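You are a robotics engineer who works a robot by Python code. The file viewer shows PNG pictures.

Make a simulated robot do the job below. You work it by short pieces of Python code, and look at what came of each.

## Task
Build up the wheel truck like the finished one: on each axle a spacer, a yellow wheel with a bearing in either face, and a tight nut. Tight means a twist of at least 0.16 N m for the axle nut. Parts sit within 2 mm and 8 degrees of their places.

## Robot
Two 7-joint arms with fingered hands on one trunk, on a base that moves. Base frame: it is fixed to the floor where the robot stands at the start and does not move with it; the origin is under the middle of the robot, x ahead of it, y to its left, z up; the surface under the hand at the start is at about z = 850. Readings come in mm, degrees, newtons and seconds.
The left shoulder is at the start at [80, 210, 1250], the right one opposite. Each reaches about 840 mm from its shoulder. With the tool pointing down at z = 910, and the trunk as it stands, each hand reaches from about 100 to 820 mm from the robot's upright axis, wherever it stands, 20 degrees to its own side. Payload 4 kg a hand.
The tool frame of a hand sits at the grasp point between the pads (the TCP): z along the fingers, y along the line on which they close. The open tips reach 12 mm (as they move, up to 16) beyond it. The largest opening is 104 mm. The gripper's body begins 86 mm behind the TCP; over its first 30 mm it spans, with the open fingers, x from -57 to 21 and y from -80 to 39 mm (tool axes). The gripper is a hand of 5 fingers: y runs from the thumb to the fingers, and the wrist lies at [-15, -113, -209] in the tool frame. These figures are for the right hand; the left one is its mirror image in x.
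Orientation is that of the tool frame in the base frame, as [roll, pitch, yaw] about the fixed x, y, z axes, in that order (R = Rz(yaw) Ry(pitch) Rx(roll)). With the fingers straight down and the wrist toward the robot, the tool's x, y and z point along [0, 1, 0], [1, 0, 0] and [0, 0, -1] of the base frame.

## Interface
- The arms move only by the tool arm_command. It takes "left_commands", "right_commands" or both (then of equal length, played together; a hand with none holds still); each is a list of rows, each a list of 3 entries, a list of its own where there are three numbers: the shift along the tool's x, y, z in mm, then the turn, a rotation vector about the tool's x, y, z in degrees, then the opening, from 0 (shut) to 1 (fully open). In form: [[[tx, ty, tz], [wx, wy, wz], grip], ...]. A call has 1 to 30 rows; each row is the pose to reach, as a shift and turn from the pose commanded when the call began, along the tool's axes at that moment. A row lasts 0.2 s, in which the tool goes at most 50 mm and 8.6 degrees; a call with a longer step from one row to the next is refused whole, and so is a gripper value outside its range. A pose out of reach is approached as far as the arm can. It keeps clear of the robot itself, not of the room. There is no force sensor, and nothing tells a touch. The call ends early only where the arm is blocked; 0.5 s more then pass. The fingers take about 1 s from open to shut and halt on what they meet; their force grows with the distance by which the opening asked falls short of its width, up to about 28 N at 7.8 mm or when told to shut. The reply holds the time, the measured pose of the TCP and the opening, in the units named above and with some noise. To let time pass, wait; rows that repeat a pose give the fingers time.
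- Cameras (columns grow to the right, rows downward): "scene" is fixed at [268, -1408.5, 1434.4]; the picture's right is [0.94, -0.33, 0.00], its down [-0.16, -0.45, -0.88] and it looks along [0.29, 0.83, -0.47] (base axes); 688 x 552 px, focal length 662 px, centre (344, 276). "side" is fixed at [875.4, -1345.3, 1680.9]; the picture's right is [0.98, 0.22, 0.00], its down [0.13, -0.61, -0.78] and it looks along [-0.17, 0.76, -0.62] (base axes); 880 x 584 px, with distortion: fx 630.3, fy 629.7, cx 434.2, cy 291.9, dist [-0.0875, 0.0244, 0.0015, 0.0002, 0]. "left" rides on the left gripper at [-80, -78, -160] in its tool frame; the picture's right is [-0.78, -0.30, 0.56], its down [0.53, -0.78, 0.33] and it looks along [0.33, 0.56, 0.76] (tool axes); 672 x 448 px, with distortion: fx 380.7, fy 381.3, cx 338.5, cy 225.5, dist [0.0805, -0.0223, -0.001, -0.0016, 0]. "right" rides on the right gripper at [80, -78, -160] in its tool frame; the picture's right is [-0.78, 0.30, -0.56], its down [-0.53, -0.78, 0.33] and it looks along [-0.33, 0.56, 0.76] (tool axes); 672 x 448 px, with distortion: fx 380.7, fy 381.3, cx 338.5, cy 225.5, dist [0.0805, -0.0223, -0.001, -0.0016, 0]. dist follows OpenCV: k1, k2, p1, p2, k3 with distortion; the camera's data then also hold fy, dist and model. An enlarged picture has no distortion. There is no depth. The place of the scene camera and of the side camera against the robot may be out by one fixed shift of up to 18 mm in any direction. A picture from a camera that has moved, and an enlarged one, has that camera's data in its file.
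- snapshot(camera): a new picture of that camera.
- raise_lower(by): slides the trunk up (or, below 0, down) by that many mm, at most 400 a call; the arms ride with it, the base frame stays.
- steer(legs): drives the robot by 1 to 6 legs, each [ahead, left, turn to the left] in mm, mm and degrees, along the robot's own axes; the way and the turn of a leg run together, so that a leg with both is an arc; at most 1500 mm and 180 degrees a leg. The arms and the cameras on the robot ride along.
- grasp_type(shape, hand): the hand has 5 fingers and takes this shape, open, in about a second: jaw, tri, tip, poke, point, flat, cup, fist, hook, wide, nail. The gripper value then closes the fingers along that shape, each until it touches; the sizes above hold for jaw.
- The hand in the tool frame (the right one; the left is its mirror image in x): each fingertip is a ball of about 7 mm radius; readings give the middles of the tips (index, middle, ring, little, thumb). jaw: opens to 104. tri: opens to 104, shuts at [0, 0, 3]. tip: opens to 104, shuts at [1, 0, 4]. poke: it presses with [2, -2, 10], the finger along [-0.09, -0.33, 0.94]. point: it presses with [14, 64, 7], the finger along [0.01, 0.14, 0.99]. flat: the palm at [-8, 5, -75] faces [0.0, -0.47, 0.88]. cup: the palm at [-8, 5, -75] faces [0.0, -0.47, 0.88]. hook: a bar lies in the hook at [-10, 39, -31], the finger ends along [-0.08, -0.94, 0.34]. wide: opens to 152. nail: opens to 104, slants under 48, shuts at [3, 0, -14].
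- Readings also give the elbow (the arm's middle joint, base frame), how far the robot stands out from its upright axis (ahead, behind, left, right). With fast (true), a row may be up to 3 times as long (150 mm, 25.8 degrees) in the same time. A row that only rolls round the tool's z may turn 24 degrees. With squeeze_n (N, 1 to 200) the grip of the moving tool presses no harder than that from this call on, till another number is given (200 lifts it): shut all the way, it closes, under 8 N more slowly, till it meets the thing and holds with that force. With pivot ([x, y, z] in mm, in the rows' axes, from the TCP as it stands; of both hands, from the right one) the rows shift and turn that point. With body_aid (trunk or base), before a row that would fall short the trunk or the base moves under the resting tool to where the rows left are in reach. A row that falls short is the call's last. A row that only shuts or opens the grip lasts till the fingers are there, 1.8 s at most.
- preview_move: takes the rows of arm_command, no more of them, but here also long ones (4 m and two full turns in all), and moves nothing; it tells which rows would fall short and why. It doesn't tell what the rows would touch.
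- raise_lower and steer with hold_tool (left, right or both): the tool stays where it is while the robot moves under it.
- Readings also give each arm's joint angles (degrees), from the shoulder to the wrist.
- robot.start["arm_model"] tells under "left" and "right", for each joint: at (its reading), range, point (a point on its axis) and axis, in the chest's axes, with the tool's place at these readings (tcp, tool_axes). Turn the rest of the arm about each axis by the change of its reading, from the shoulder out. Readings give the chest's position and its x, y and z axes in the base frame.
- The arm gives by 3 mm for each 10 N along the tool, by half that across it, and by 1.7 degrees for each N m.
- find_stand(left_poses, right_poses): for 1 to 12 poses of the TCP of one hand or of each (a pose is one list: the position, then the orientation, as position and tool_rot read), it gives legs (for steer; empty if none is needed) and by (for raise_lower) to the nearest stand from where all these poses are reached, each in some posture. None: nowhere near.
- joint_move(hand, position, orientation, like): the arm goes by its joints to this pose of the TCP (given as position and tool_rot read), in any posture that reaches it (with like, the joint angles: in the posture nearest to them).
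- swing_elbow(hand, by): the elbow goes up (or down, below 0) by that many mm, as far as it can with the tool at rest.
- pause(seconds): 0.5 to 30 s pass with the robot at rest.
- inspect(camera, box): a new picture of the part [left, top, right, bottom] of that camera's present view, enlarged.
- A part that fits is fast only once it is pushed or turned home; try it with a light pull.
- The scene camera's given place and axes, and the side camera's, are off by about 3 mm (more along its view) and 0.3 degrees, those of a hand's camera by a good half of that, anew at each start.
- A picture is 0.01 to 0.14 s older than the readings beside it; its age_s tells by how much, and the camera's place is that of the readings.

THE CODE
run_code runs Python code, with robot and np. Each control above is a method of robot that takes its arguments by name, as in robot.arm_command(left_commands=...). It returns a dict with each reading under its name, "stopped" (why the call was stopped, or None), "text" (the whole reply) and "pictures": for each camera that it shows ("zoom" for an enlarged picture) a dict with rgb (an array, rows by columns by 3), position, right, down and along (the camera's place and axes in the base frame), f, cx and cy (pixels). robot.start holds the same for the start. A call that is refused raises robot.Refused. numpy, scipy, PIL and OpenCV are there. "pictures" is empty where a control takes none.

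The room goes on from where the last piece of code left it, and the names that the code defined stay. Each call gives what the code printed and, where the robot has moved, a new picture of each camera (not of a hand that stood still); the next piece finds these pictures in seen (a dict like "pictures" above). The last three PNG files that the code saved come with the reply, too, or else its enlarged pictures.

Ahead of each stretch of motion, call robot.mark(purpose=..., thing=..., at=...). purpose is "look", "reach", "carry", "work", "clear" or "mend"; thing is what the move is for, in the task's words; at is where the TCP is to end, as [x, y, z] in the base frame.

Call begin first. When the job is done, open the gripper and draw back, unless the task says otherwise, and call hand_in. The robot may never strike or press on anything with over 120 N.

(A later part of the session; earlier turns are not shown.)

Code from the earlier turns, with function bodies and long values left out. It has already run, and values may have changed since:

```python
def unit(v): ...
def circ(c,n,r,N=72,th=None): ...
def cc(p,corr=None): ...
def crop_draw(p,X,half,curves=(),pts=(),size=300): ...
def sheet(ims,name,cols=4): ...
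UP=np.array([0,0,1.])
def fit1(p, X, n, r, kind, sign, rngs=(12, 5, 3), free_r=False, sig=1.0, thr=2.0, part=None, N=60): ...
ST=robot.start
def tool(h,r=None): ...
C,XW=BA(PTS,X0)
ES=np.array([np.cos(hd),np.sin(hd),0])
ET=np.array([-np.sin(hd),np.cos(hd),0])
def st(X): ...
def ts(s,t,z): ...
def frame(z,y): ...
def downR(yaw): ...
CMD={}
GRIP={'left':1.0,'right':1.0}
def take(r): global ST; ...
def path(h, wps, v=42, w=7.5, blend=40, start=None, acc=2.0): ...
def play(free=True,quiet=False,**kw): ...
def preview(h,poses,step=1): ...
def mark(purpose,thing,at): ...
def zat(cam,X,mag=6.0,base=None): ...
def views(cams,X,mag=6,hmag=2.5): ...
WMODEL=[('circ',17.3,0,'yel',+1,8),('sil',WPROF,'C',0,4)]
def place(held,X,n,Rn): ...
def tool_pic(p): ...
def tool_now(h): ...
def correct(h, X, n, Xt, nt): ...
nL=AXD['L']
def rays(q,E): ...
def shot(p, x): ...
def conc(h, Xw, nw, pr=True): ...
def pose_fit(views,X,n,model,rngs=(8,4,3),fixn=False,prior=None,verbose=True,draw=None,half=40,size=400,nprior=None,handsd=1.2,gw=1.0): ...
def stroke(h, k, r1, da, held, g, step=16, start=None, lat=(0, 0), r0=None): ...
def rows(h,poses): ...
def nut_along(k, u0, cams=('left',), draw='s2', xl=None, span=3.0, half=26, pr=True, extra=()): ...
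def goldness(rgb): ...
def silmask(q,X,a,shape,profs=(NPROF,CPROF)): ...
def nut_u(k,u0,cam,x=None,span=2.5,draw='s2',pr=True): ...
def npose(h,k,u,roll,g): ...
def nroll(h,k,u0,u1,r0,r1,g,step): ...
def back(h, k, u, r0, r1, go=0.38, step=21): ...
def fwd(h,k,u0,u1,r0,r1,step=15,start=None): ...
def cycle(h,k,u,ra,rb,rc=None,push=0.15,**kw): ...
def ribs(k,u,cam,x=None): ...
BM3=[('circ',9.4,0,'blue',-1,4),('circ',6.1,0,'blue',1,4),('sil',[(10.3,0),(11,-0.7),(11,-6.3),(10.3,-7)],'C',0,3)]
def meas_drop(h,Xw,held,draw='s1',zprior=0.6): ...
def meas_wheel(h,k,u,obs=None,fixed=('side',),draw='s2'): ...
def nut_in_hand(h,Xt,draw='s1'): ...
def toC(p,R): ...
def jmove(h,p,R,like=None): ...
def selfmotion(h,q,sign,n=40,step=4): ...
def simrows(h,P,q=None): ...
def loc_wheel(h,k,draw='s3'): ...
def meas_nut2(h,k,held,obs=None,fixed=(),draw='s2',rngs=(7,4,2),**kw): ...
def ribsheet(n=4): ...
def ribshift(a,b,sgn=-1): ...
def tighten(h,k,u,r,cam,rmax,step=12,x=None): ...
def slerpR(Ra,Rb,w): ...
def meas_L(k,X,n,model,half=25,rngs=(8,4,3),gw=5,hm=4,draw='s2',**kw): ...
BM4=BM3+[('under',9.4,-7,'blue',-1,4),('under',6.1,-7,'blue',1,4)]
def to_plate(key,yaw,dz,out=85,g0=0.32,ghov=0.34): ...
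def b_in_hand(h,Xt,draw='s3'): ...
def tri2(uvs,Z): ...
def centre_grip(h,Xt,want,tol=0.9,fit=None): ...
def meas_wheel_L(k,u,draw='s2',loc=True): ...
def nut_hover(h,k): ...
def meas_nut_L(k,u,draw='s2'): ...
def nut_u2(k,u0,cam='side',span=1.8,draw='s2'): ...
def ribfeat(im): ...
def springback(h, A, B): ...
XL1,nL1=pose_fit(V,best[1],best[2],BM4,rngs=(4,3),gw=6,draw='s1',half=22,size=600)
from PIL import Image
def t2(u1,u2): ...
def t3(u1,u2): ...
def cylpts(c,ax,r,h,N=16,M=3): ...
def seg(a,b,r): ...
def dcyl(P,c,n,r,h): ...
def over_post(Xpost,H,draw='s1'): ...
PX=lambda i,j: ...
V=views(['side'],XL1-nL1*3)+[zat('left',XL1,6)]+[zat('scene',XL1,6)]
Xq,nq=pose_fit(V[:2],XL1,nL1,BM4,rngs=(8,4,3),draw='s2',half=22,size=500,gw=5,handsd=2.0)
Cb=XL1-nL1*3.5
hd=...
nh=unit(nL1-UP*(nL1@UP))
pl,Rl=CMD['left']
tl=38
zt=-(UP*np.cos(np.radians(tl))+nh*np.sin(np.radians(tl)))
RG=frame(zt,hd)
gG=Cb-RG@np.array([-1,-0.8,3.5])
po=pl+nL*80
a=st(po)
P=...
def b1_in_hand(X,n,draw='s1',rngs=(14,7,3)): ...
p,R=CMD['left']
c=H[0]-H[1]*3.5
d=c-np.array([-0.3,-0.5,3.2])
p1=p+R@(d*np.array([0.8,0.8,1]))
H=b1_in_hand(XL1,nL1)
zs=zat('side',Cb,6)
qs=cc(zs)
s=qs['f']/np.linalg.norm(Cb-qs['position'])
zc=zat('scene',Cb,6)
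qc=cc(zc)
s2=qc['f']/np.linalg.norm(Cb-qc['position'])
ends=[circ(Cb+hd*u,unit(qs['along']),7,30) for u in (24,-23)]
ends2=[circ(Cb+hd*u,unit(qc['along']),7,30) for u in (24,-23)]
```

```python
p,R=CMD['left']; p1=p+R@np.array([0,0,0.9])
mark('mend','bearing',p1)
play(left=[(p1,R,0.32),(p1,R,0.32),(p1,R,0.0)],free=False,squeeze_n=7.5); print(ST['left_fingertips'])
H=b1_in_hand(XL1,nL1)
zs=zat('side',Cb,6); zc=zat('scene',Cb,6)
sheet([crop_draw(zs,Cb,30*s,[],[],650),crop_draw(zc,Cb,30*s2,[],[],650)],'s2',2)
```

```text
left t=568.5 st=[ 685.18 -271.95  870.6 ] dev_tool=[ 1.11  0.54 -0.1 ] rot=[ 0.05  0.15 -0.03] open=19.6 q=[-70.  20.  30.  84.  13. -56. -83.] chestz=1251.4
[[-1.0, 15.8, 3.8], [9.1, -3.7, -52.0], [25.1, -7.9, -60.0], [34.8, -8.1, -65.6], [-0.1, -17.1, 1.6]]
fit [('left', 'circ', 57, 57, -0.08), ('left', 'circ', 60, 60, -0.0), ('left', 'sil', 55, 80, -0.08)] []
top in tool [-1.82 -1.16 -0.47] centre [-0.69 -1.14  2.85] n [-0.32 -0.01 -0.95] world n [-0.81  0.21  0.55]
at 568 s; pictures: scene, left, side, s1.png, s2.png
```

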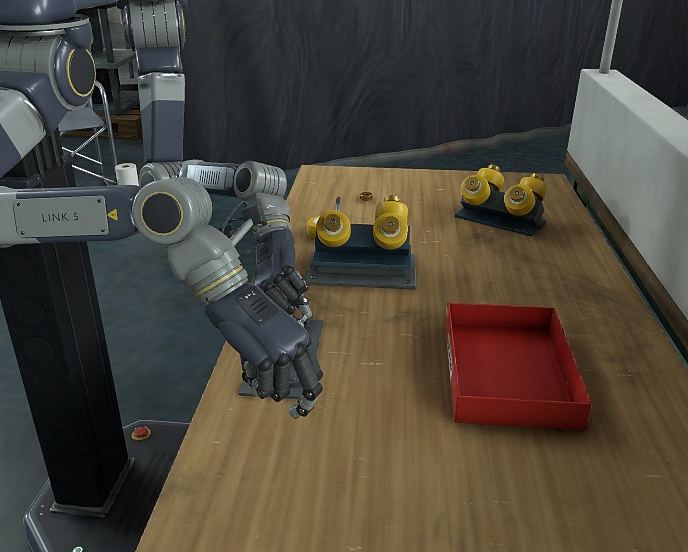

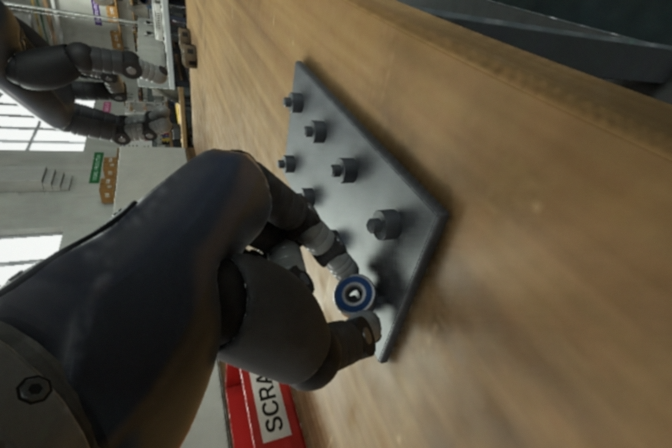

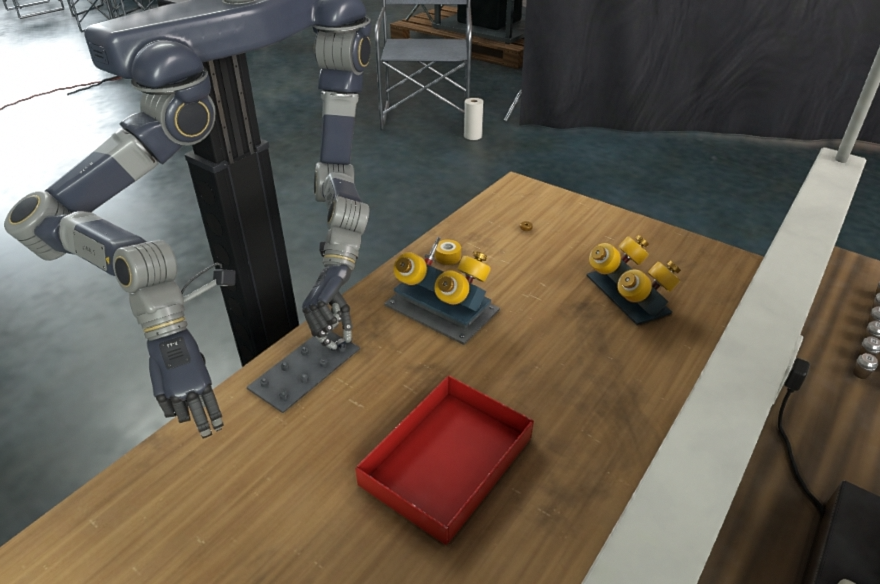

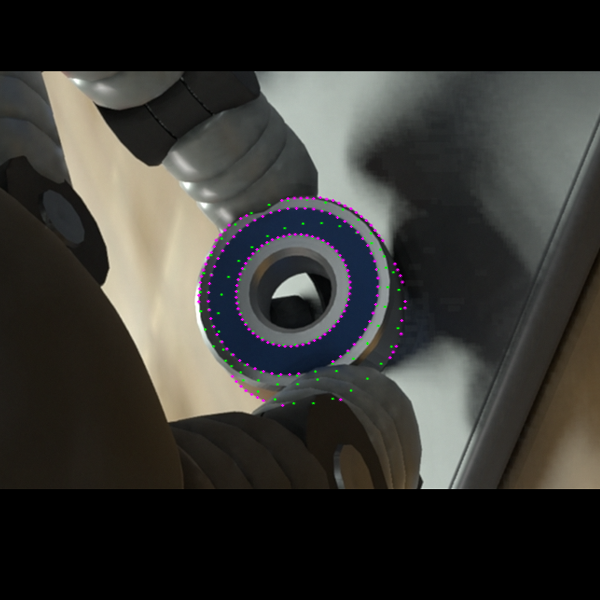

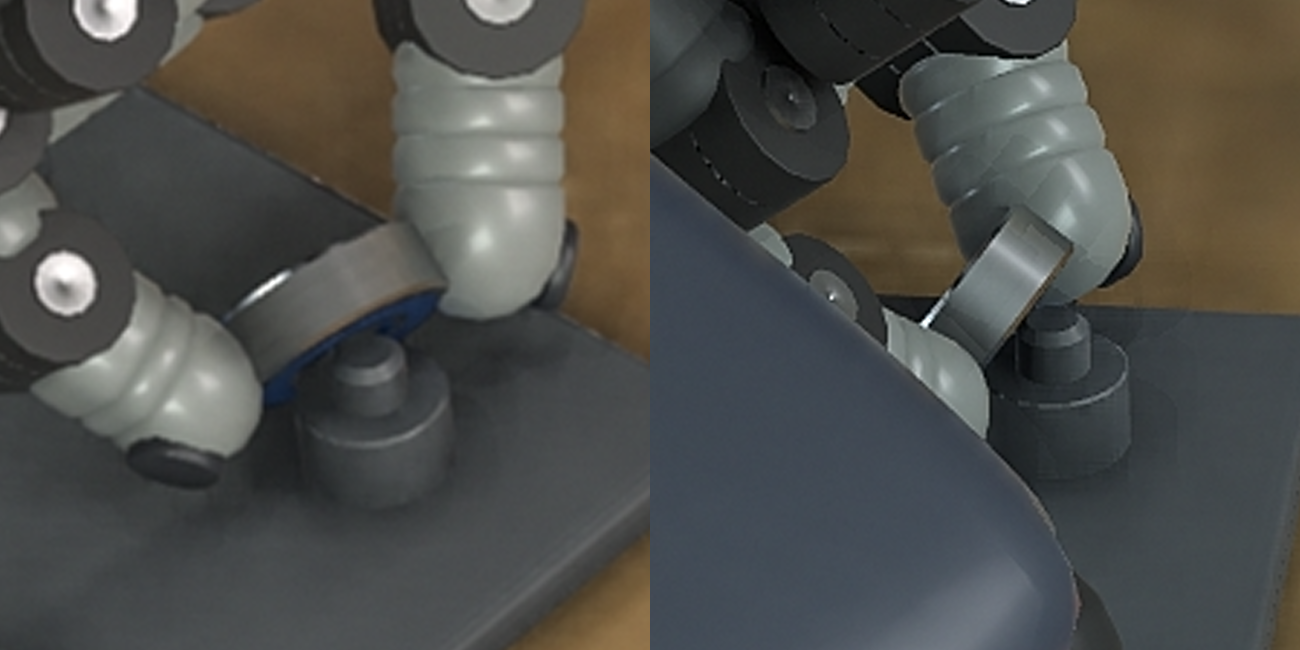

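```python
p,R=CMD['left']; dv=unit(-R[:,2]+UP*0.3)
mark('carry','bearing',p+dv*24)
play(left=[(p+dv*d,R,0.0) for d in (1.5,4,8,14,20,24)],free=False); print(ST['left_fingertips'])
a,b=tool_now('left'); HB=b1_in_hand(a+b@H[0],b@H[1])
Xw=XW['wB']; print(st(Xw))
for yaw in (0,-20):
    ps,Rs=place(HB,Xw+UP*17,UP,downR(yaw)); pl,Rl=CMD['left']
    P=path('left',[(pl+dv*45+UP*20,Rl,0),(ts(640,-190,1010),slerpR(Rl,Rs,0.15),0),(ts(640,-60,1035),slerpR(Rl,Rs,0.55),0),(ts(st(ps)[0]-8,st(ps)[1]-10,1000),slerpR(Rl,Rs,.92),0),(ps+UP*35,Rs,0),(ps,Rs,0)],blend=[20,50,60,50,15])
    S=simrows('left',P); print(yaw,len(P))
    for (p_,R_,g),(q_,e_,el) in list(zip(P,S))[::2]+[(P[-1],S[-1])]: print(st(p_),np.round(q_),np.round(e_,1),np.round(el))
    preview('left',P)
```

```text
left t=570.0 st=[ 671.06 -270.3   890.5 ] dev_tool=[-1.26  2.45 -0.74] rot=[ 0.15  0.25 -0.03] open=19.5 q=[-71.  20.  29.  89.  11. -59. -79.] chestz=1251.4
[[-1.0, 15.8, 3.8], [7.8, -3.3, -58.8], [25.0, -4.1, -65.8], [37.3, -5.6, -70.7], [-0.1, -17.1, 1.6]]
fit [('left', 'circ', 58, 58, -0.08), ('left', 'circ', 60, 60, -0.0), ('left', 'sil', 64, 87, -0.09)] []
top in tool [-1.99 -1.04 -0.88] centre [-0.85 -1.09  2.43] n [-0.33  0.01 -0.95] world n [-0.82  0.19  0.54]
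[674.48  91.58 881.55]
0 20
[ 669.56 -267.38  900.36] [-71.  20.  29.  90.  11. -61. -79.] 0.0 [370.  51. 964.]
[ 648.94 -246.17  963.57] [-73.  21.  29. 103.   8. -73. -71.] 0.0 [369.  47. 966.]
[ 641.6  -188.85 1003.85] [-73.  19.  33. 116.   6. -82. -58.] 0.0 [364.  57. 963.]
[ 640.01 -143.46 1018.9 ] [-73.  17.  38. 124.   6. -86. -46.] 0.0 [360.  67. 960.]
[ 640.26 -101.11 1026.49] [-72.  15.  42. 130.   6. -90. -35.] 0.0 [357.  76. 958.]
[ 643.15  -56.61 1028.51] [-69.  13.  48. 134.   7. -93. -26.] 0.0 [356.  82. 956.]
[ 649.88   -8.91 1022.39] [-65.  11.  55. 135.  11. -96. -18.] 0.0 [357.  88. 955.]
[ 659.46   41.12 1010.11] [-58.  11.  62. 134.  15. -99. -14.] 0.0 [362.  86. 956.]
[669.76  84.51 978.46] [-57.   7.  69. 129.  19. -96.  -6.] 0.0 [352. 103. 953.]
[675.54  93.17 907.39] [-63. -17.  63. 121.  27. -72.  15.] 0.0 [292. 218. 968.]
[675.54  93.17 897.09] [-62. -19.  61. 120.  27. -69.  15.] 0.0 [287. 225. 971.]
every row is in reach
left fingertips at the last pose, as now bent (base frame): [[667.0, -201.0, 893.0], [661.0, -167.0, 949.0], [668.0, -150.0, 949.0], [671.0, -137.0, 950.0], [638.0, -186.0, 894.0]]
-20 18
[ 669.51 -267.37  900.51] [-71.  20.  29.  90.  11. -61. -79.] 0.0 [370.  51. 964.]
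[ 648.82 -245.43  964.19] [-72.  22.  29. 103.   8. -74. -72.] 0.0 [370.  45. 966.]
[ 641.19 -182.63 1006.68] [-71.  21.  34. 116.   8. -86. -61.] 0.0 [369.  48. 965.]
[ 640.   -130.84 1021.38] [-69.  20.  39. 124.  10. -94. -51.] 0.0 [371.  51. 965.]
[ 641.21  -80.55 1028.36] [ -65.   20.   46.  128.   13. -101.  -43.] 0.0 [376.  49. 966.]
[ 647.09  -26.51 1025.64] [ -58.   21.   53.  130.   16. -107.  -38.] 0.0 [388.  46. 968.]
[ 657.97   31.53 1012.55] [ -46.   21.   56.  128.   21. -112.  -34.] 0.0 [407.  56. 968.]
[670.05  83.55 979.51] [ -32.   17.   53.  122.   27. -110.  -27.] 0.0 [405.  85. 961.]
[676.02  92.71 907.55] [-38.   4.  57. 113.  33. -93. -24.] 0.0 [349. 119. 952.]
[676.02  92.71 897.09] [-38.   2.  57. 112.  34. -90. -24.] 0.0 [341. 125. 951.]
every row is in reach
left fingertips at the last pose, as now bent (base frame): [[663.0, -205.0, 893.0], [670.0, -171.0, 949.0], [682.0, -158.0, 949.0], [689.0, -147.0, 950.0], [641.0, -182.0, 894.0]]
at 570 s; pictures: scene, left, side, s1.png
```

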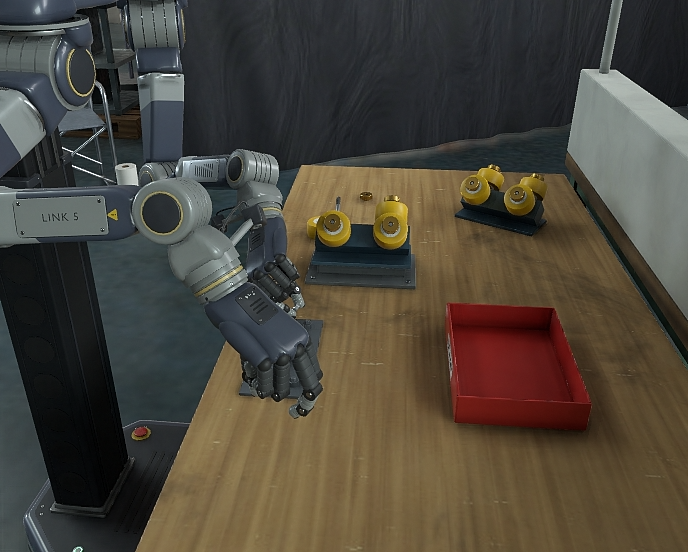

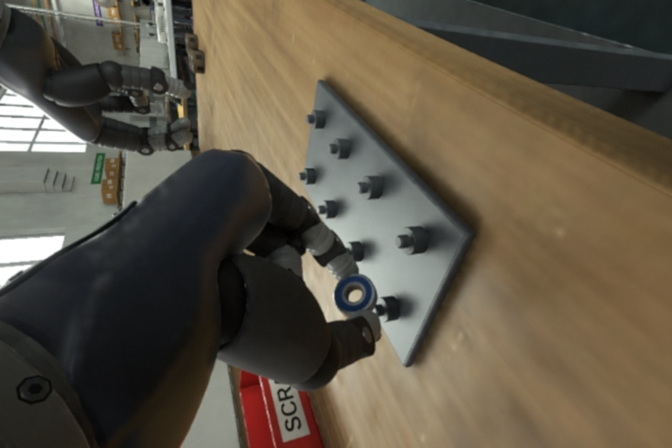

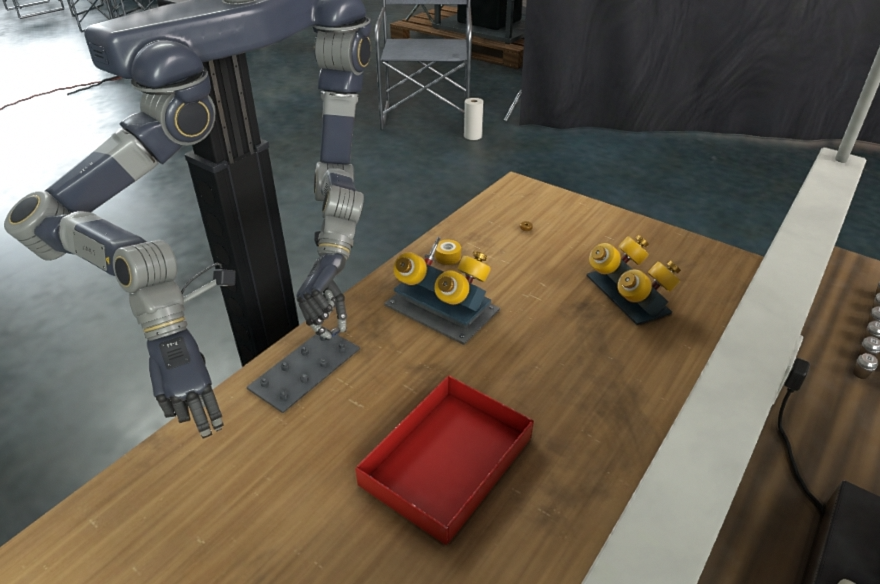

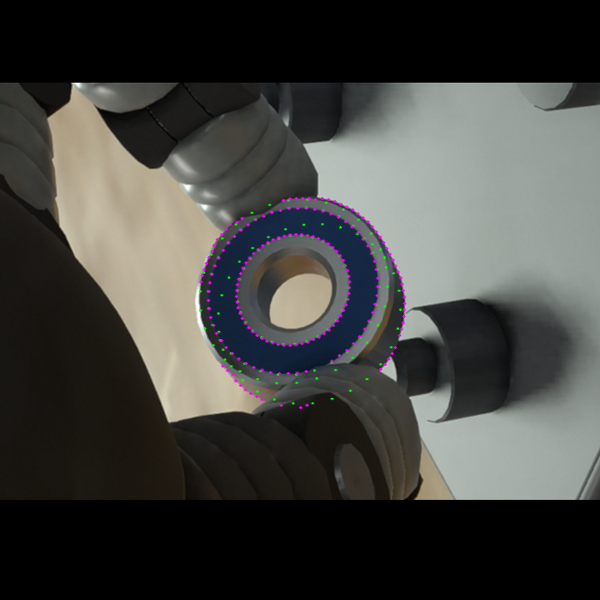

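```python
am=robot.start['arm_model']['left']; print(type(am), am.keys() if isinstance(am,dict) else len(am))
try: print([j['range'] for j in am['joints']])
except Exception as e: print(str(am)[:600])
for yaw in (10,0,-10):
    ps,Rs=place(HB,Xw+UP*17,UP,downR(yaw)); pl,Rl=CMD['left']; Rw=downR(yaw)
    P=path('left',[(pl+dv*45+UP*20,Rl,0),(ts(648,-190,1010),slerpR(Rl,Rs,0.15),0),(ts(660,-60,1040),slerpR(Rl,Rs,0.55),0),(ts(st(ps)[0]-3,st(ps)[1]-10,1000),slerpR(Rl,Rs,.92),0),(ps+UP*35,Rs,0),(ps,Rs,0),(ps+UP*15,Rw,0),(Xw-UP*8,Rw,0)],blend=[20,50,60,50,15,2,2])
    S=simrows('left',P); print(yaw,len(P))
    for (p_,R_,g),(q_,e_,el) in list(zip(P,S))[8::3]+[(P[-1],S[-1])]: print(st(p_),np.round(q_),np.round(e_,1),np.round(el))
    preview('left',P)
```

```text
<class 'dict'> dict_keys(['at', 'range', 'point', 'axis', 'slides', 'tcp', 'tool_axes'])
{'at': [-28.48, 68.09, 1.79, 77.93, -18.99, -110.86, 14.88], 'range': [[-107.0, 107.0], [-66.0, 124.0], [-147.0, 147.0], [2.0, 147.0], [-164.0, 164.0], [-115.0, 115.0], [-172.0, 172.0]], 'point': [[76.4, 211.8, 70.0], [76.6, 211.7, 0.0], [150.1, 171.9, -33.3], [314.8, 81.8, -129.6], [348.5, 67.0, -38.8], [451.2, 18.4, 130.7], [493.6, 18.3, 74.9]], 'axis': [[-0.0027, 0.0014, 1.0], [-0.4768, -0.879, -0.0001], [-0.8165, 0.4429, 0.3703], [-0.4664, -0.8841, 0.0289], [-0.5033, 0.2384, -0.8306], [-0.2043, -0.9668, -0.1537], [-0.6053, 0.0014, 0.796]], 'slides': [False, False, False, False, False, Fals
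10 24
[ 655.69 -106.66 1028.91] [-72.  16.  42. 128.   2. -86. -34.] 0.0 [358.  70. 959.]
[ 661.41  -42.93 1031.54] [-70.  14.  49. 133.   2. -91. -19.] 0.0 [357.  78. 957.]
[ 667.44   27.1  1015.69] [-65.  10.  59. 135.   7. -93.  -6.] 0.0 [352.  95. 954.]
[673.69  88.09 967.21] [-65.  -5.  68. 131.  15. -86.  16.] 0.0 [321. 161. 953.]
[675.24  93.33 905.3 ] [-71. -14.  58. 123.   2. -79.  31.] 0.0 [309. 213. 964.]
[674.48  91.58 873.55] [-77. -14.  55. 118.  -9. -80.  36.] 0.0 [317. 218. 964.]
[674.48  91.58 873.55] [-77. -14.  55. 118.  -9. -80.  36.] 0.0 [317. 218. 964.]
every row is in reach
left fingertips at the last pose, as now bent (base frame): [[666.0, -198.0, 868.0], [651.0, -185.0, 931.0], [654.0, -168.0, 937.0], [655.0, -156.0, 942.0], [636.0, -190.0, 870.0]]
0 23
[ 656.51  -97.67 1030.37] [-69.  18.  43. 127.   6. -91. -38.] 0.0 [366.  57. 962.]
[ 662.77  -28.17 1029.58] [-64.  17.  53. 132.   8. -97. -25.] 0.0 [370.  61. 962.]
[ 669.43   47.5  1009.3 ] [ -57.   15.   64.  132.   13. -101.  -16.] 0.0 [374.  68. 960.]
[675.49  93.01 925.1 ] [-66. -14.  69. 123.  27. -77.  13.] 0.0 [303. 206. 963.]
[675.53  93.16 911.01] [-75.  -9.  64. 123.  -0. -83.  15.] 0.0 [321. 187. 957.]
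[674.48  91.58 873.55] [-75. -17.  57. 119.  -0. -75.  24.] 0.0 [311. 229. 968.]
every row is in reach
left fingertips at the last pose, as now bent (base frame): [[665.0, -201.0, 868.0], [653.0, -185.0, 931.0], [659.0, -169.0, 937.0], [662.0, -157.0, 942.0], [637.0, -187.0, 870.0]]
-10 22
[ 657.43  -87.69 1031.56] [-66.  21.  45. 127.   9. -97. -42.] 0.0 [377.  44. 967.]
[ 664.36  -11.24 1026.17] [ -59.   22.   55.  130.   13. -104.  -32.] 0.0 [388.  44. 969.]
[671.76  69.   997.46] [ -49.   21.   67.  127.   17. -108.  -27.] 0.0 [402.  49. 969.]
[675.8   92.96 899.3 ] [-71. -17.  73. 118.  33. -74.   2.] 0.0 [305. 219. 966.]
[674.84  91.96 884.25] [-78. -18.  64. 120.  10. -75.  11.] 0.0 [314. 233. 969.]
[674.48  91.58 873.55] [-77. -20.  62. 118.  10. -72.  13.] 0.0 [311. 241. 972.]
every row is in reach
left fingertips at the last pose, as now bent (base frame): [[664.0, -203.0, 869.0], [654.0, -185.0, 931.0], [663.0, -171.0, 937.0], [668.0, -160.0, 942.0], [638.0, -184.0, 870.0]]
at 570 s; pictures: scene, side
```

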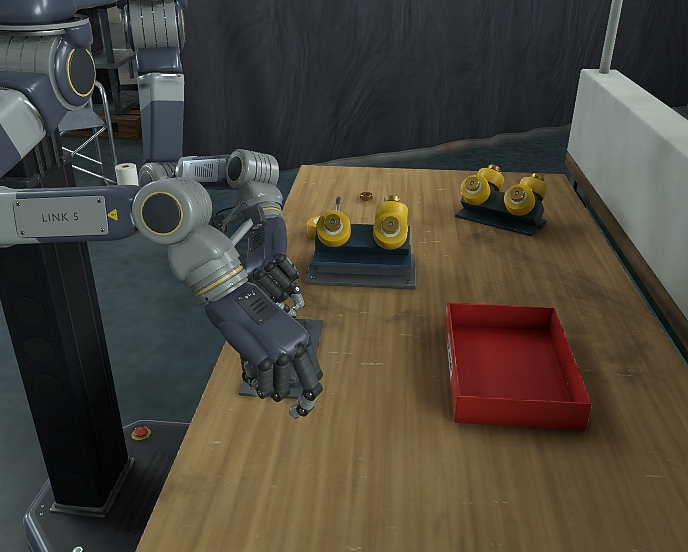

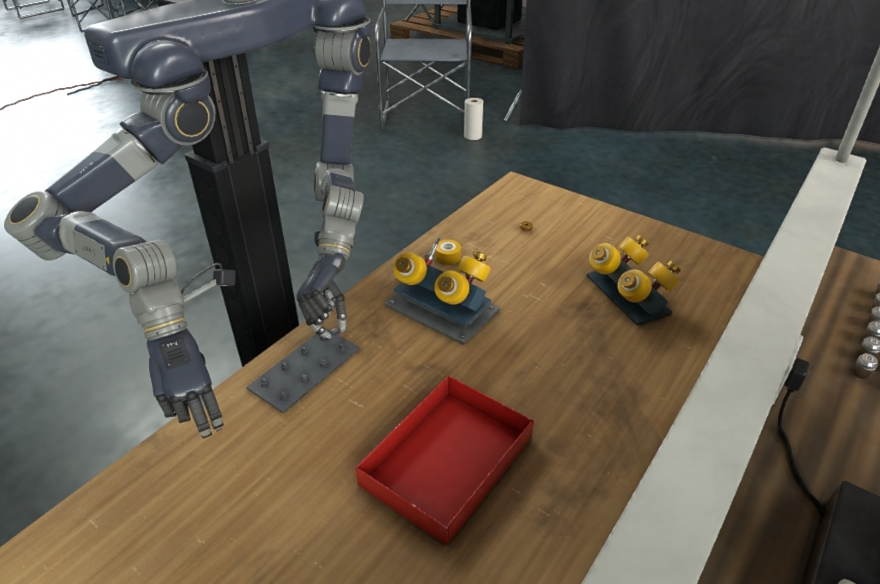

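```python
ps,Rs=place(HB,Xw+UP*17,UP,downR(0)); pl,Rl=CMD['left']
P=path('left',[(pl+dv*45+UP*20,Rl,0),(ts(648,-190,1010),slerpR(Rl,Rs,0.15),0),(ts(655,-60,1040),slerpR(Rl,Rs,0.55),0),(ts(st(ps)[0]-5,st(ps)[1]-10,1005),slerpR(Rl,Rs,.92),0),(ps+UP*35,Rs,0),(ps,Rs,0)],blend=[20,50,60,50,15],acc=2.5)
mark('carry','bearing',ps)
play(left=P+[P[-1]]); print(ST['left_fingertips'])
Xb,nb,tt=meas_drop('left',Xw,HB,zprior=0.25)
```

```text
left t=574.7 st=[675.01  92.89 898.1 ] dev_tool=[-0.59 -0.51 -0.87] rot=[-0.12  0.11  0.05] open=19.6 q=[-61. -19.  60. 120.  27. -69.  16.] chestz=1251.7
[[0.4, 14.8, 5.0], [7.8, -3.3, -58.8], [25.0, -4.1, -65.8], [37.3, -5.6, -70.7], [-0.8, -16.6, 2.6]]
fit [('left', 'circ', 31, 41, -0.09), ('left', 'sil', 68, 69, -0.06)] []
fit [('left', 'circ', 59, 60, -0.09), ('left', 'circ', 60, 60, -0.01), ('left', 'sil', 65, 83, -0.09)] []
true-cmd [-0.54 -1.04  1.27] in tool [-2.45 -0.93 -1.1 ] [-0.32  0.03 -0.95]
bottom vs wheel [-0.86 -1.48 12.14] tilt [ 1.28 -0.05]
at 575 s; pictures: scene, left, side, s3.png, s1.png
```

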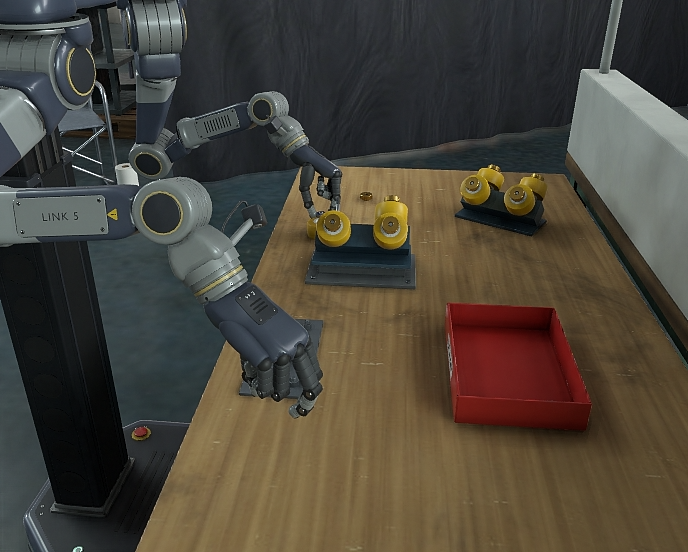

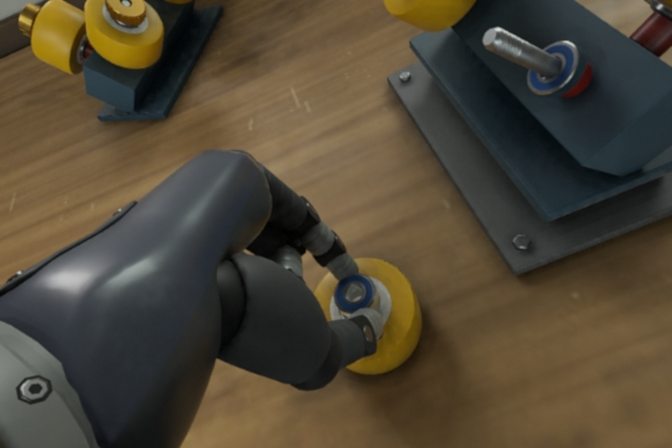

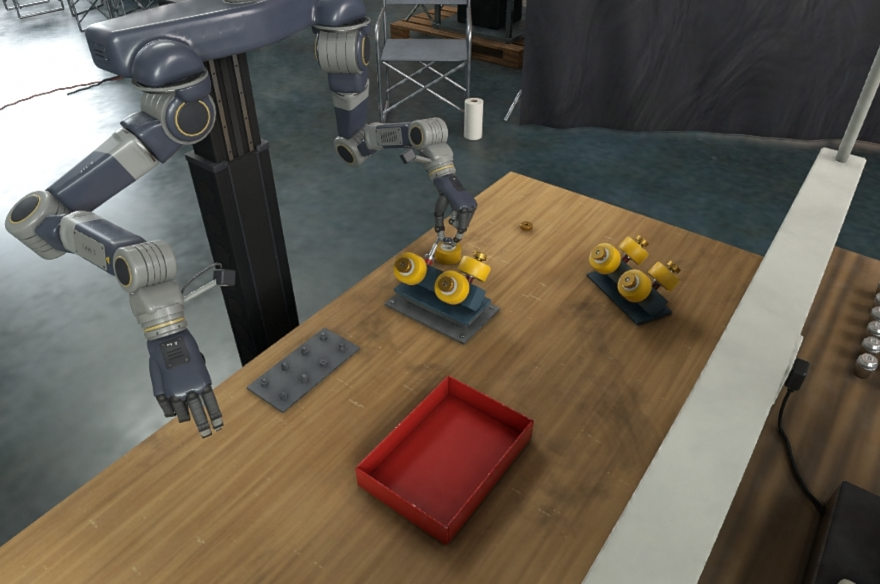

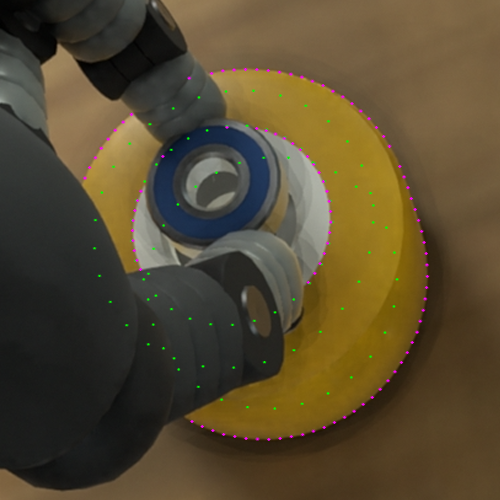

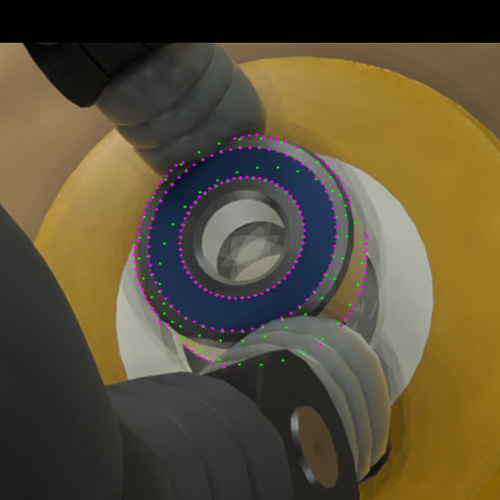

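```python
p1,R1=correct('left',Xb-nb*7,unit(nb+UP*0.3),Xw+UP*5.5+0.15*(Xb-nb*7-Xw)*[1,1,0],UP)
mark('carry','bearing',p1)
play(left=path('left',[(p1,R1,0.0)],v=3,w=2,acc=1)+[(p1,R1,0.0)],free=False); print(ST['left_fingertips'])
HB=(np.array([-2.45,-0.93,-1.1]),unit(np.array([-0.32,0.03,-0.95])))
Xb,nb,tt=meas_drop('left',Xw,HB,zprior=0.25)
zs=zat('side',Xw,6); qs=cc(zs); s=qs['f']/np.linalg.norm(Xw-qs['position'])
zc=zat('scene',Xw,6); qc=cc(zc); s2=qc['f']/np.linalg.norm(Xw-qc['position'])
cur=[circ(Xb,nb,9.4,30),circ(Xb-nb*6.3,nb,11,30),circ(Xw,UP,17.15,40)]
sheet([crop_draw(zs,Xw+UP*4,32*s,cur,[],650),crop_draw(zc,Xw+UP*4,32*s2,cur,[],650)],'s2',2)
```

```text
left t=575.6 st=[677.13  93.3  893.9 ] dev_tool=[-1.93  1.27 -2.38] rot=[ 0.25 -0.12  0.13] open=20.0 q=[-60. -20.  59. 119.  28. -66.  15.] chestz=1251.6
[[0.4, 14.8, 5.0], [7.8, -3.3, -58.8], [25.0, -4.1, -65.8], [37.3, -5.6, -70.7], [-2.0, -17.7, 2.1]]
fit [('left', 'circ', 38, 42, -0.09), ('left', 'sil', 65, 69, -0.06)] []
fit [('left', 'circ', 60, 60, -0.09), ('left', 'circ', 60, 60, -0.01), ('left', 'sil', 57, 83, -0.09)] []
true-cmd [ 0.28 -1.43  2.33] in tool [-2.52 -1.01 -1.26] [-0.33  0.04 -0.94]
bottom vs wheel [ 0.55 -0.63  6.75] tilt [0.9  0.09]
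at 576 s; pictures: scene, left, side, s3.png, s1.png, s2.png
```

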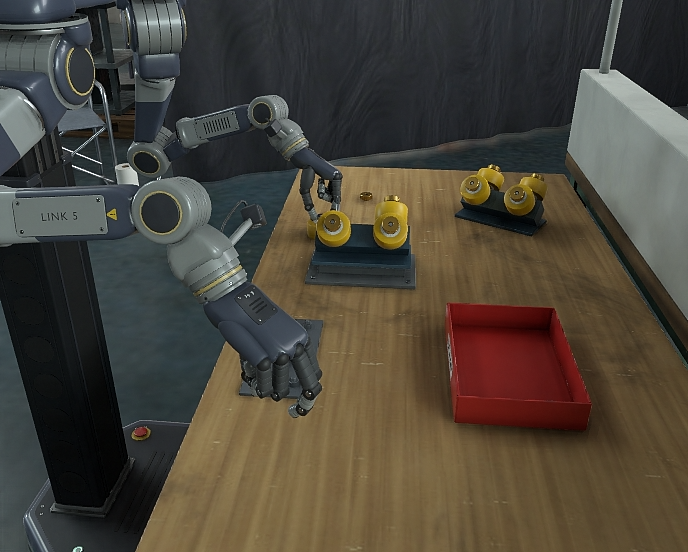

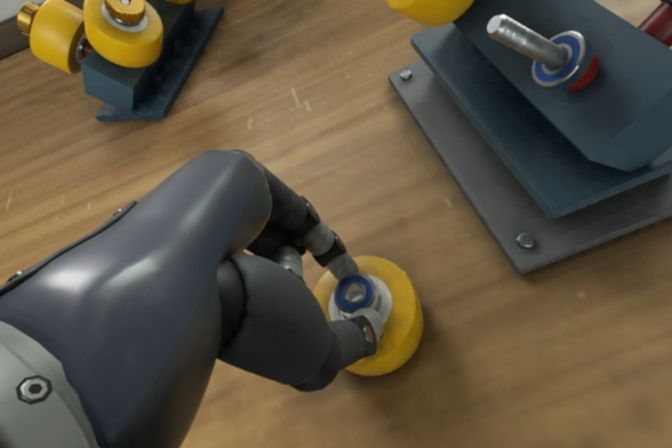

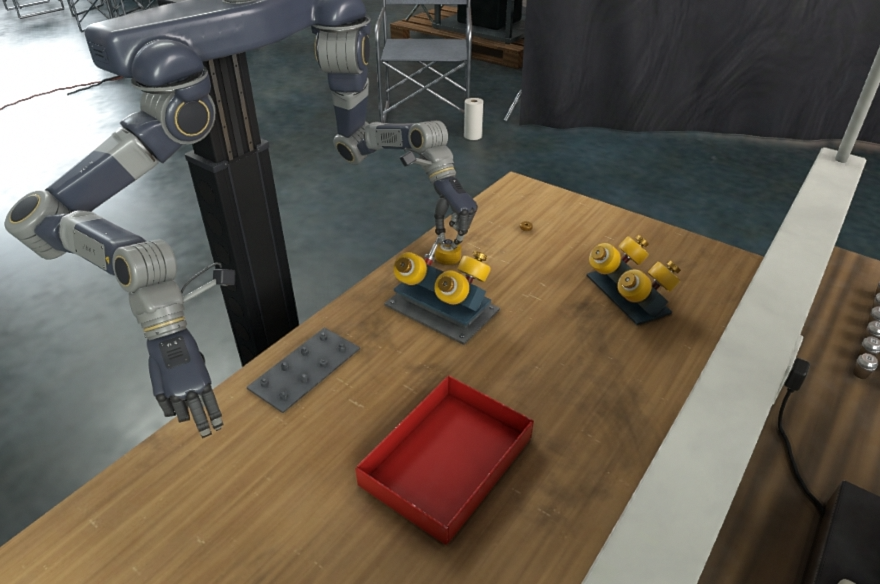

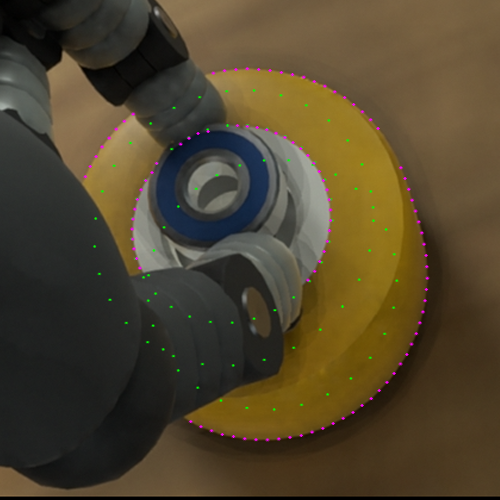

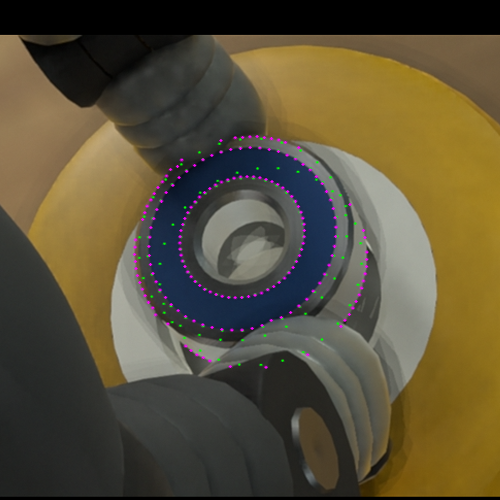

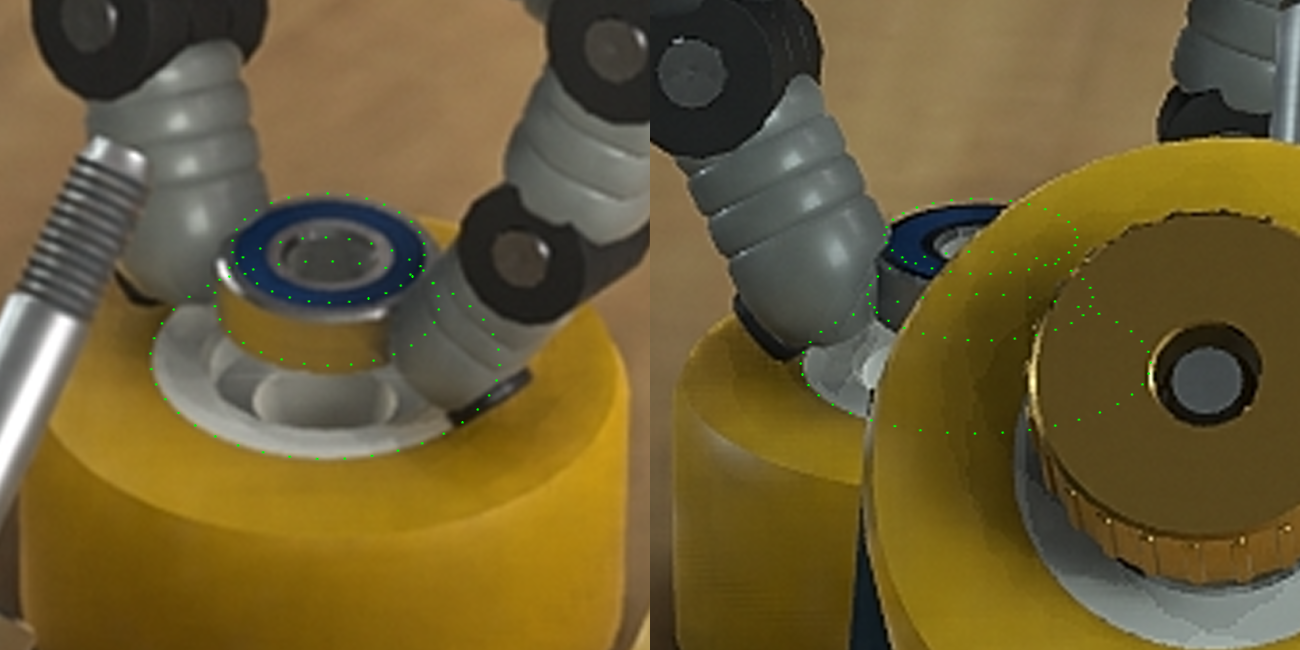

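```python
p,R=CMD['left']; p1=p-ES*0.35+ET*0.55-UP*0.2
mark('carry','bearing',p1)
play(left=[(p1,R,0.0)]*3,free=False)
Xb,nb,tt=meas_drop('left',Xw,HB,zprior=0.25)
rel=st(Xb-nb*7)-st(Xw)
if np.hypot(*rel[:2])<1.0:
    play(left=[(p1,R,0.29)],free=False)
    conc('left',Xw,UP)
    zs=zat('side',Xw,6); zl=zat('left',Xw,4); ql=cc(zl)
    sheet([crop_draw(zs,Xw+UP*4,32*s,[],[],650),crop_draw(zl,Xw,32*ql['f']/np.linalg.norm(Xw-ql['position']),[],[],650)],'s2',2)
```

```text
left t=576.3 st=[674.57  93.13 894.9 ] dev_tool=[-3.02 -0.9  -3.33] rot=[ 0.12 -0.12  0.04] open=20.0 q=[-60. -21.  58. 120.  28. -66.  16.] chestz=1251.5
fit [('left', 'circ', 36, 43, -0.09), ('left', 'sil', 66, 67, -0.06)] []
fit [('left', 'circ', 60, 60, -0.09), ('left', 'circ', 60, 60, -0.01), ('left', 'sil', 56, 83, -0.09)] []
true-cmd [-0.22 -1.75  2.2 ] in tool [-2.61 -0.44 -1.34] [-0.33  0.07 -0.94]
bottom vs wheel [ 0.12 -0.47  6.55] tilt [2.29 0.11]
left t=577.6 st=[676.52  92.7  894.  ] dev_tool=[-3.13  1.03 -2.28] rot=[-0.08 -0.22  0.04] open=32.0 q=[-60. -21.  58. 120.  28. -66.  16.] chestz=1251.1
upper bearing offset in tool [-0.57 -0.28 -1.93] r 17.04 9.35 44 47 0.18 0.2
at 578 s; pictures: scene, left, side, s3.png, s1.png, s2.png
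```

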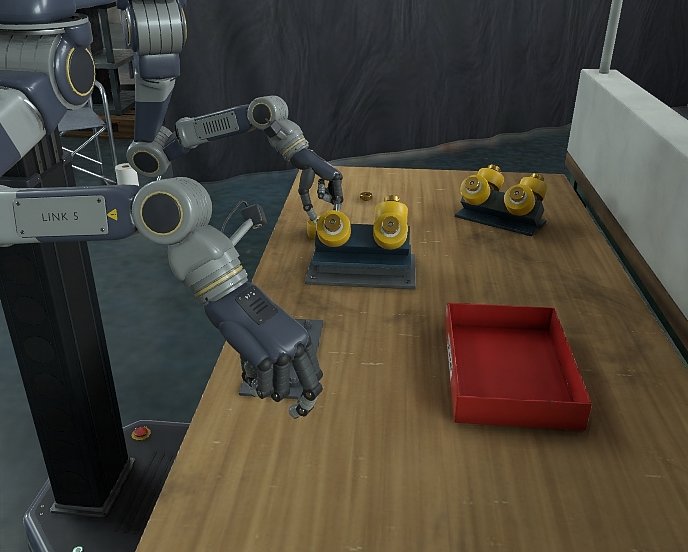

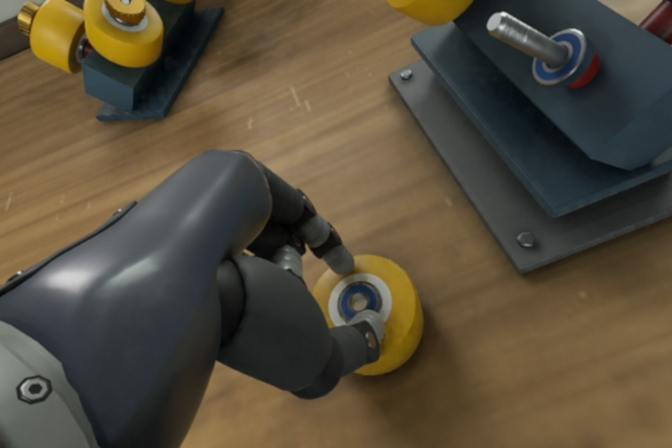

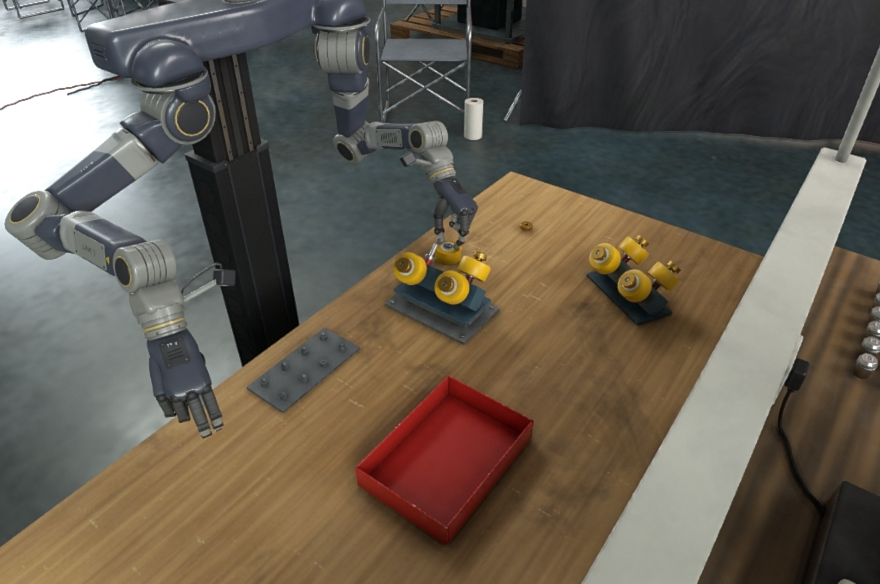

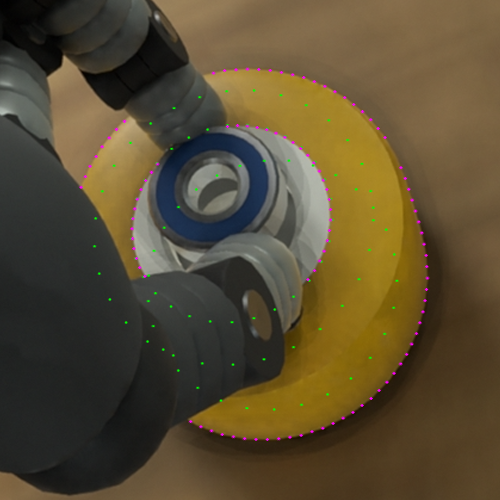

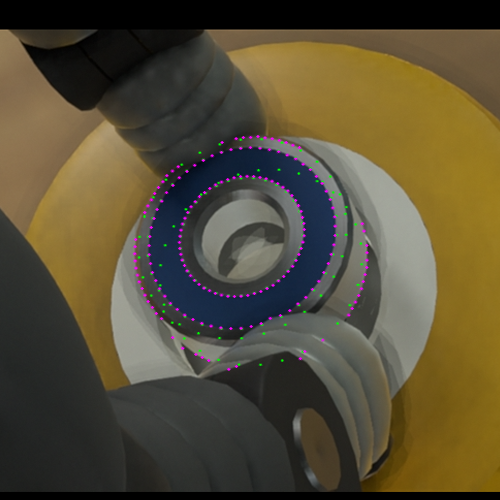

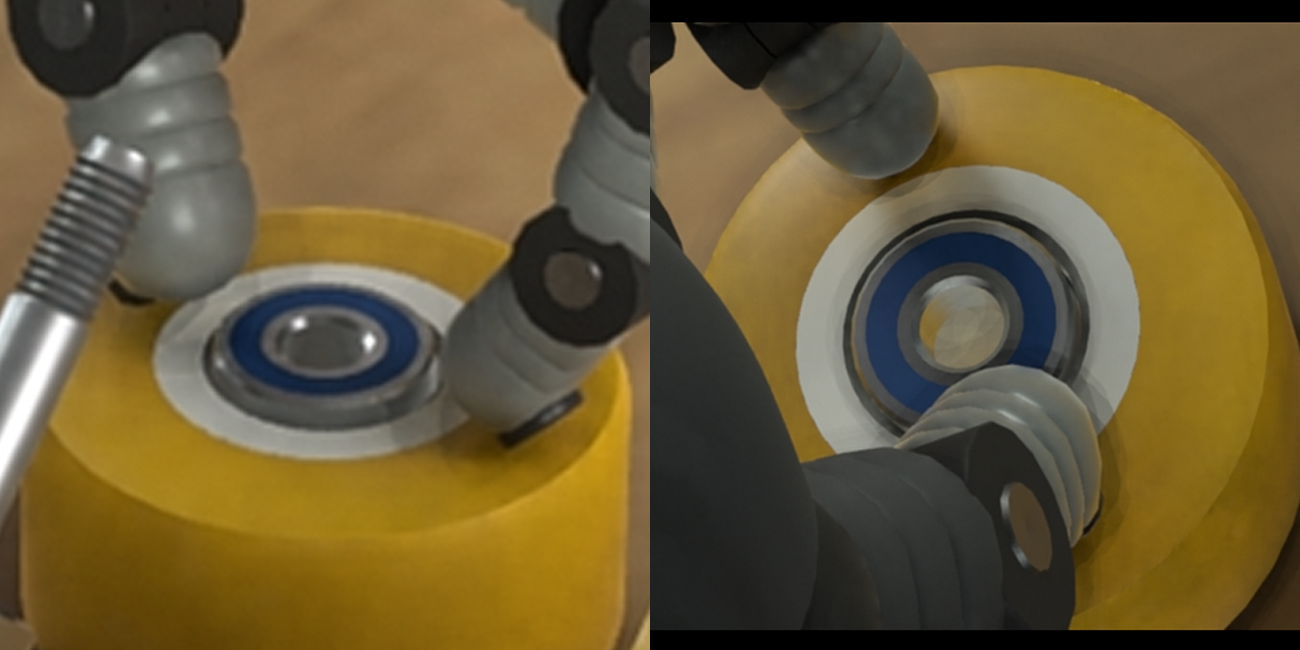

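```python
p,R=CMD['left']; RW=downR(0); offW=ES*(-0.3)+ET*(-1.2)+UP*1.3
gW=Xw-UP*8-offW; ph=gW+UP*30
mark('reach','wheel',gW)
play(left=path('left',[(p+UP*6,slerpR(R,RW,0.1),0.4),(ph,RW,0.8)],v=8,w=6,blend=3,acc=1.5))
r=take(robot.grasp_type(shape='tri',hand='left')); GRIP['left']=1.0
z0=zat('left',Xw-UP*10,2.6); a,b=tool_pic(z0); z=shot(z0,np.zeros(6))
Xs,_=pose_fit([z],Xw,UP,WMODEL,rngs=(12,6,3),fixn=True,gw=10,draw='s3',half=42,size=500); print('wheel in tool',b.T@(Xs-a)); dW=b.T@(Xs-a)
```

```text
left t=579.1 st=[675.5   90.59 901.3 ] dev_tool=[-2.18  0.72  0.95] rot=[0.2  0.   0.08] open=80.5 q=[-69. -10.  56. 123.  -2. -81.  16.] chestz=1251.0
fit [('left', 'circ', 60, 60, -0.1), ('left', 'sil', 82, 88, -0.06)] []
wheel in tool [ 0.99 -5.72 18.77]
at 580 s; pictures: scene, left, side, s3.png
```

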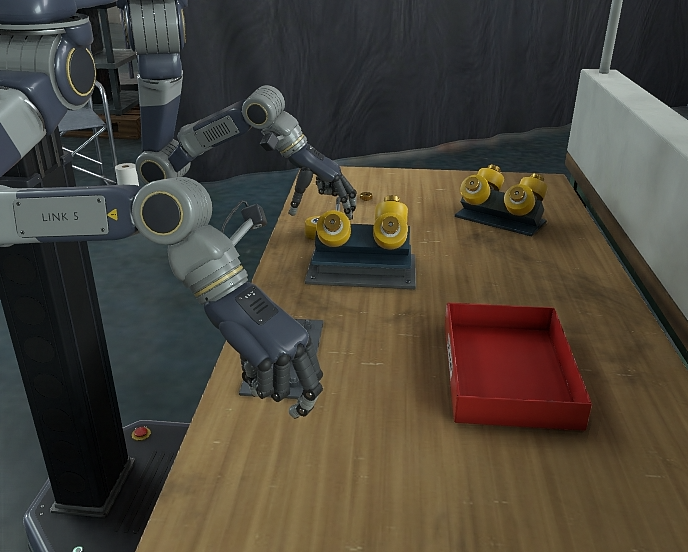

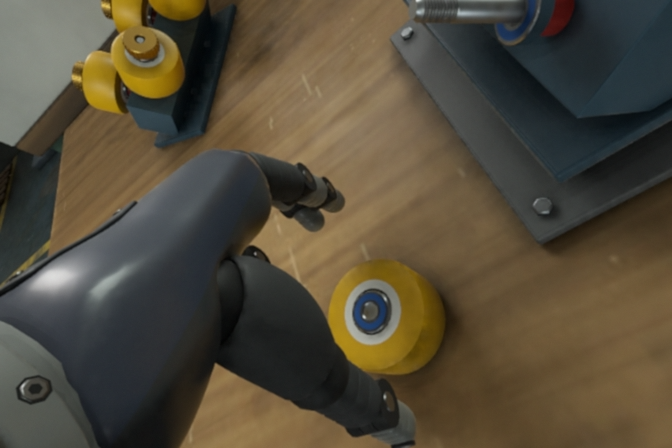

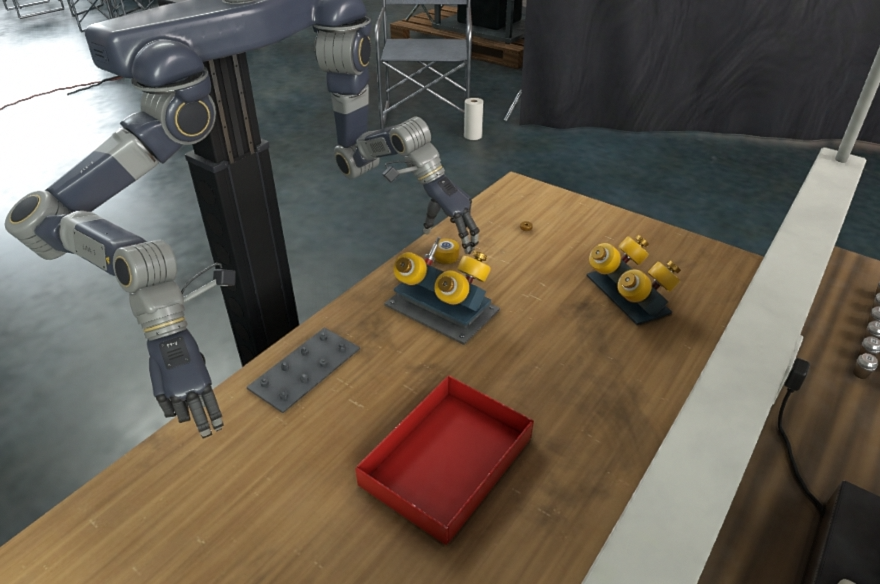

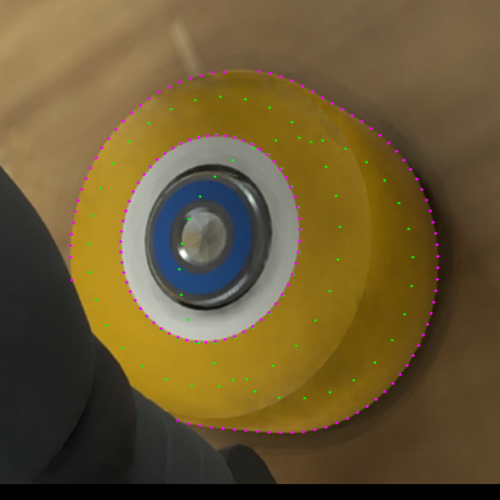

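```python
V=views(['side'],Xw-UP*10)
Xq,_=pose_fit(V,Xw,UP,WMODEL,rngs=(14,6,3),fixn=True,gw=10,draw='s2',half=42,size=500,prior=UP*3); print(st(Xq),st(Xw))
print(st(CMD['left'][0]),ST['left_position'],st(tool('left')[0]))
```

```text
fit [('side', 'circ', 60, 60, -0.07), ('side', 'sil', 58, 78, -0.09)] []
[669.23  92.05 881.55] [674.48  91.58 881.55]
[675.06  92.05 901.88] [653.1, -194.9, 901.3] [675.57  90.18 901.3 ]
at 580 s; pictures: s2.png
```

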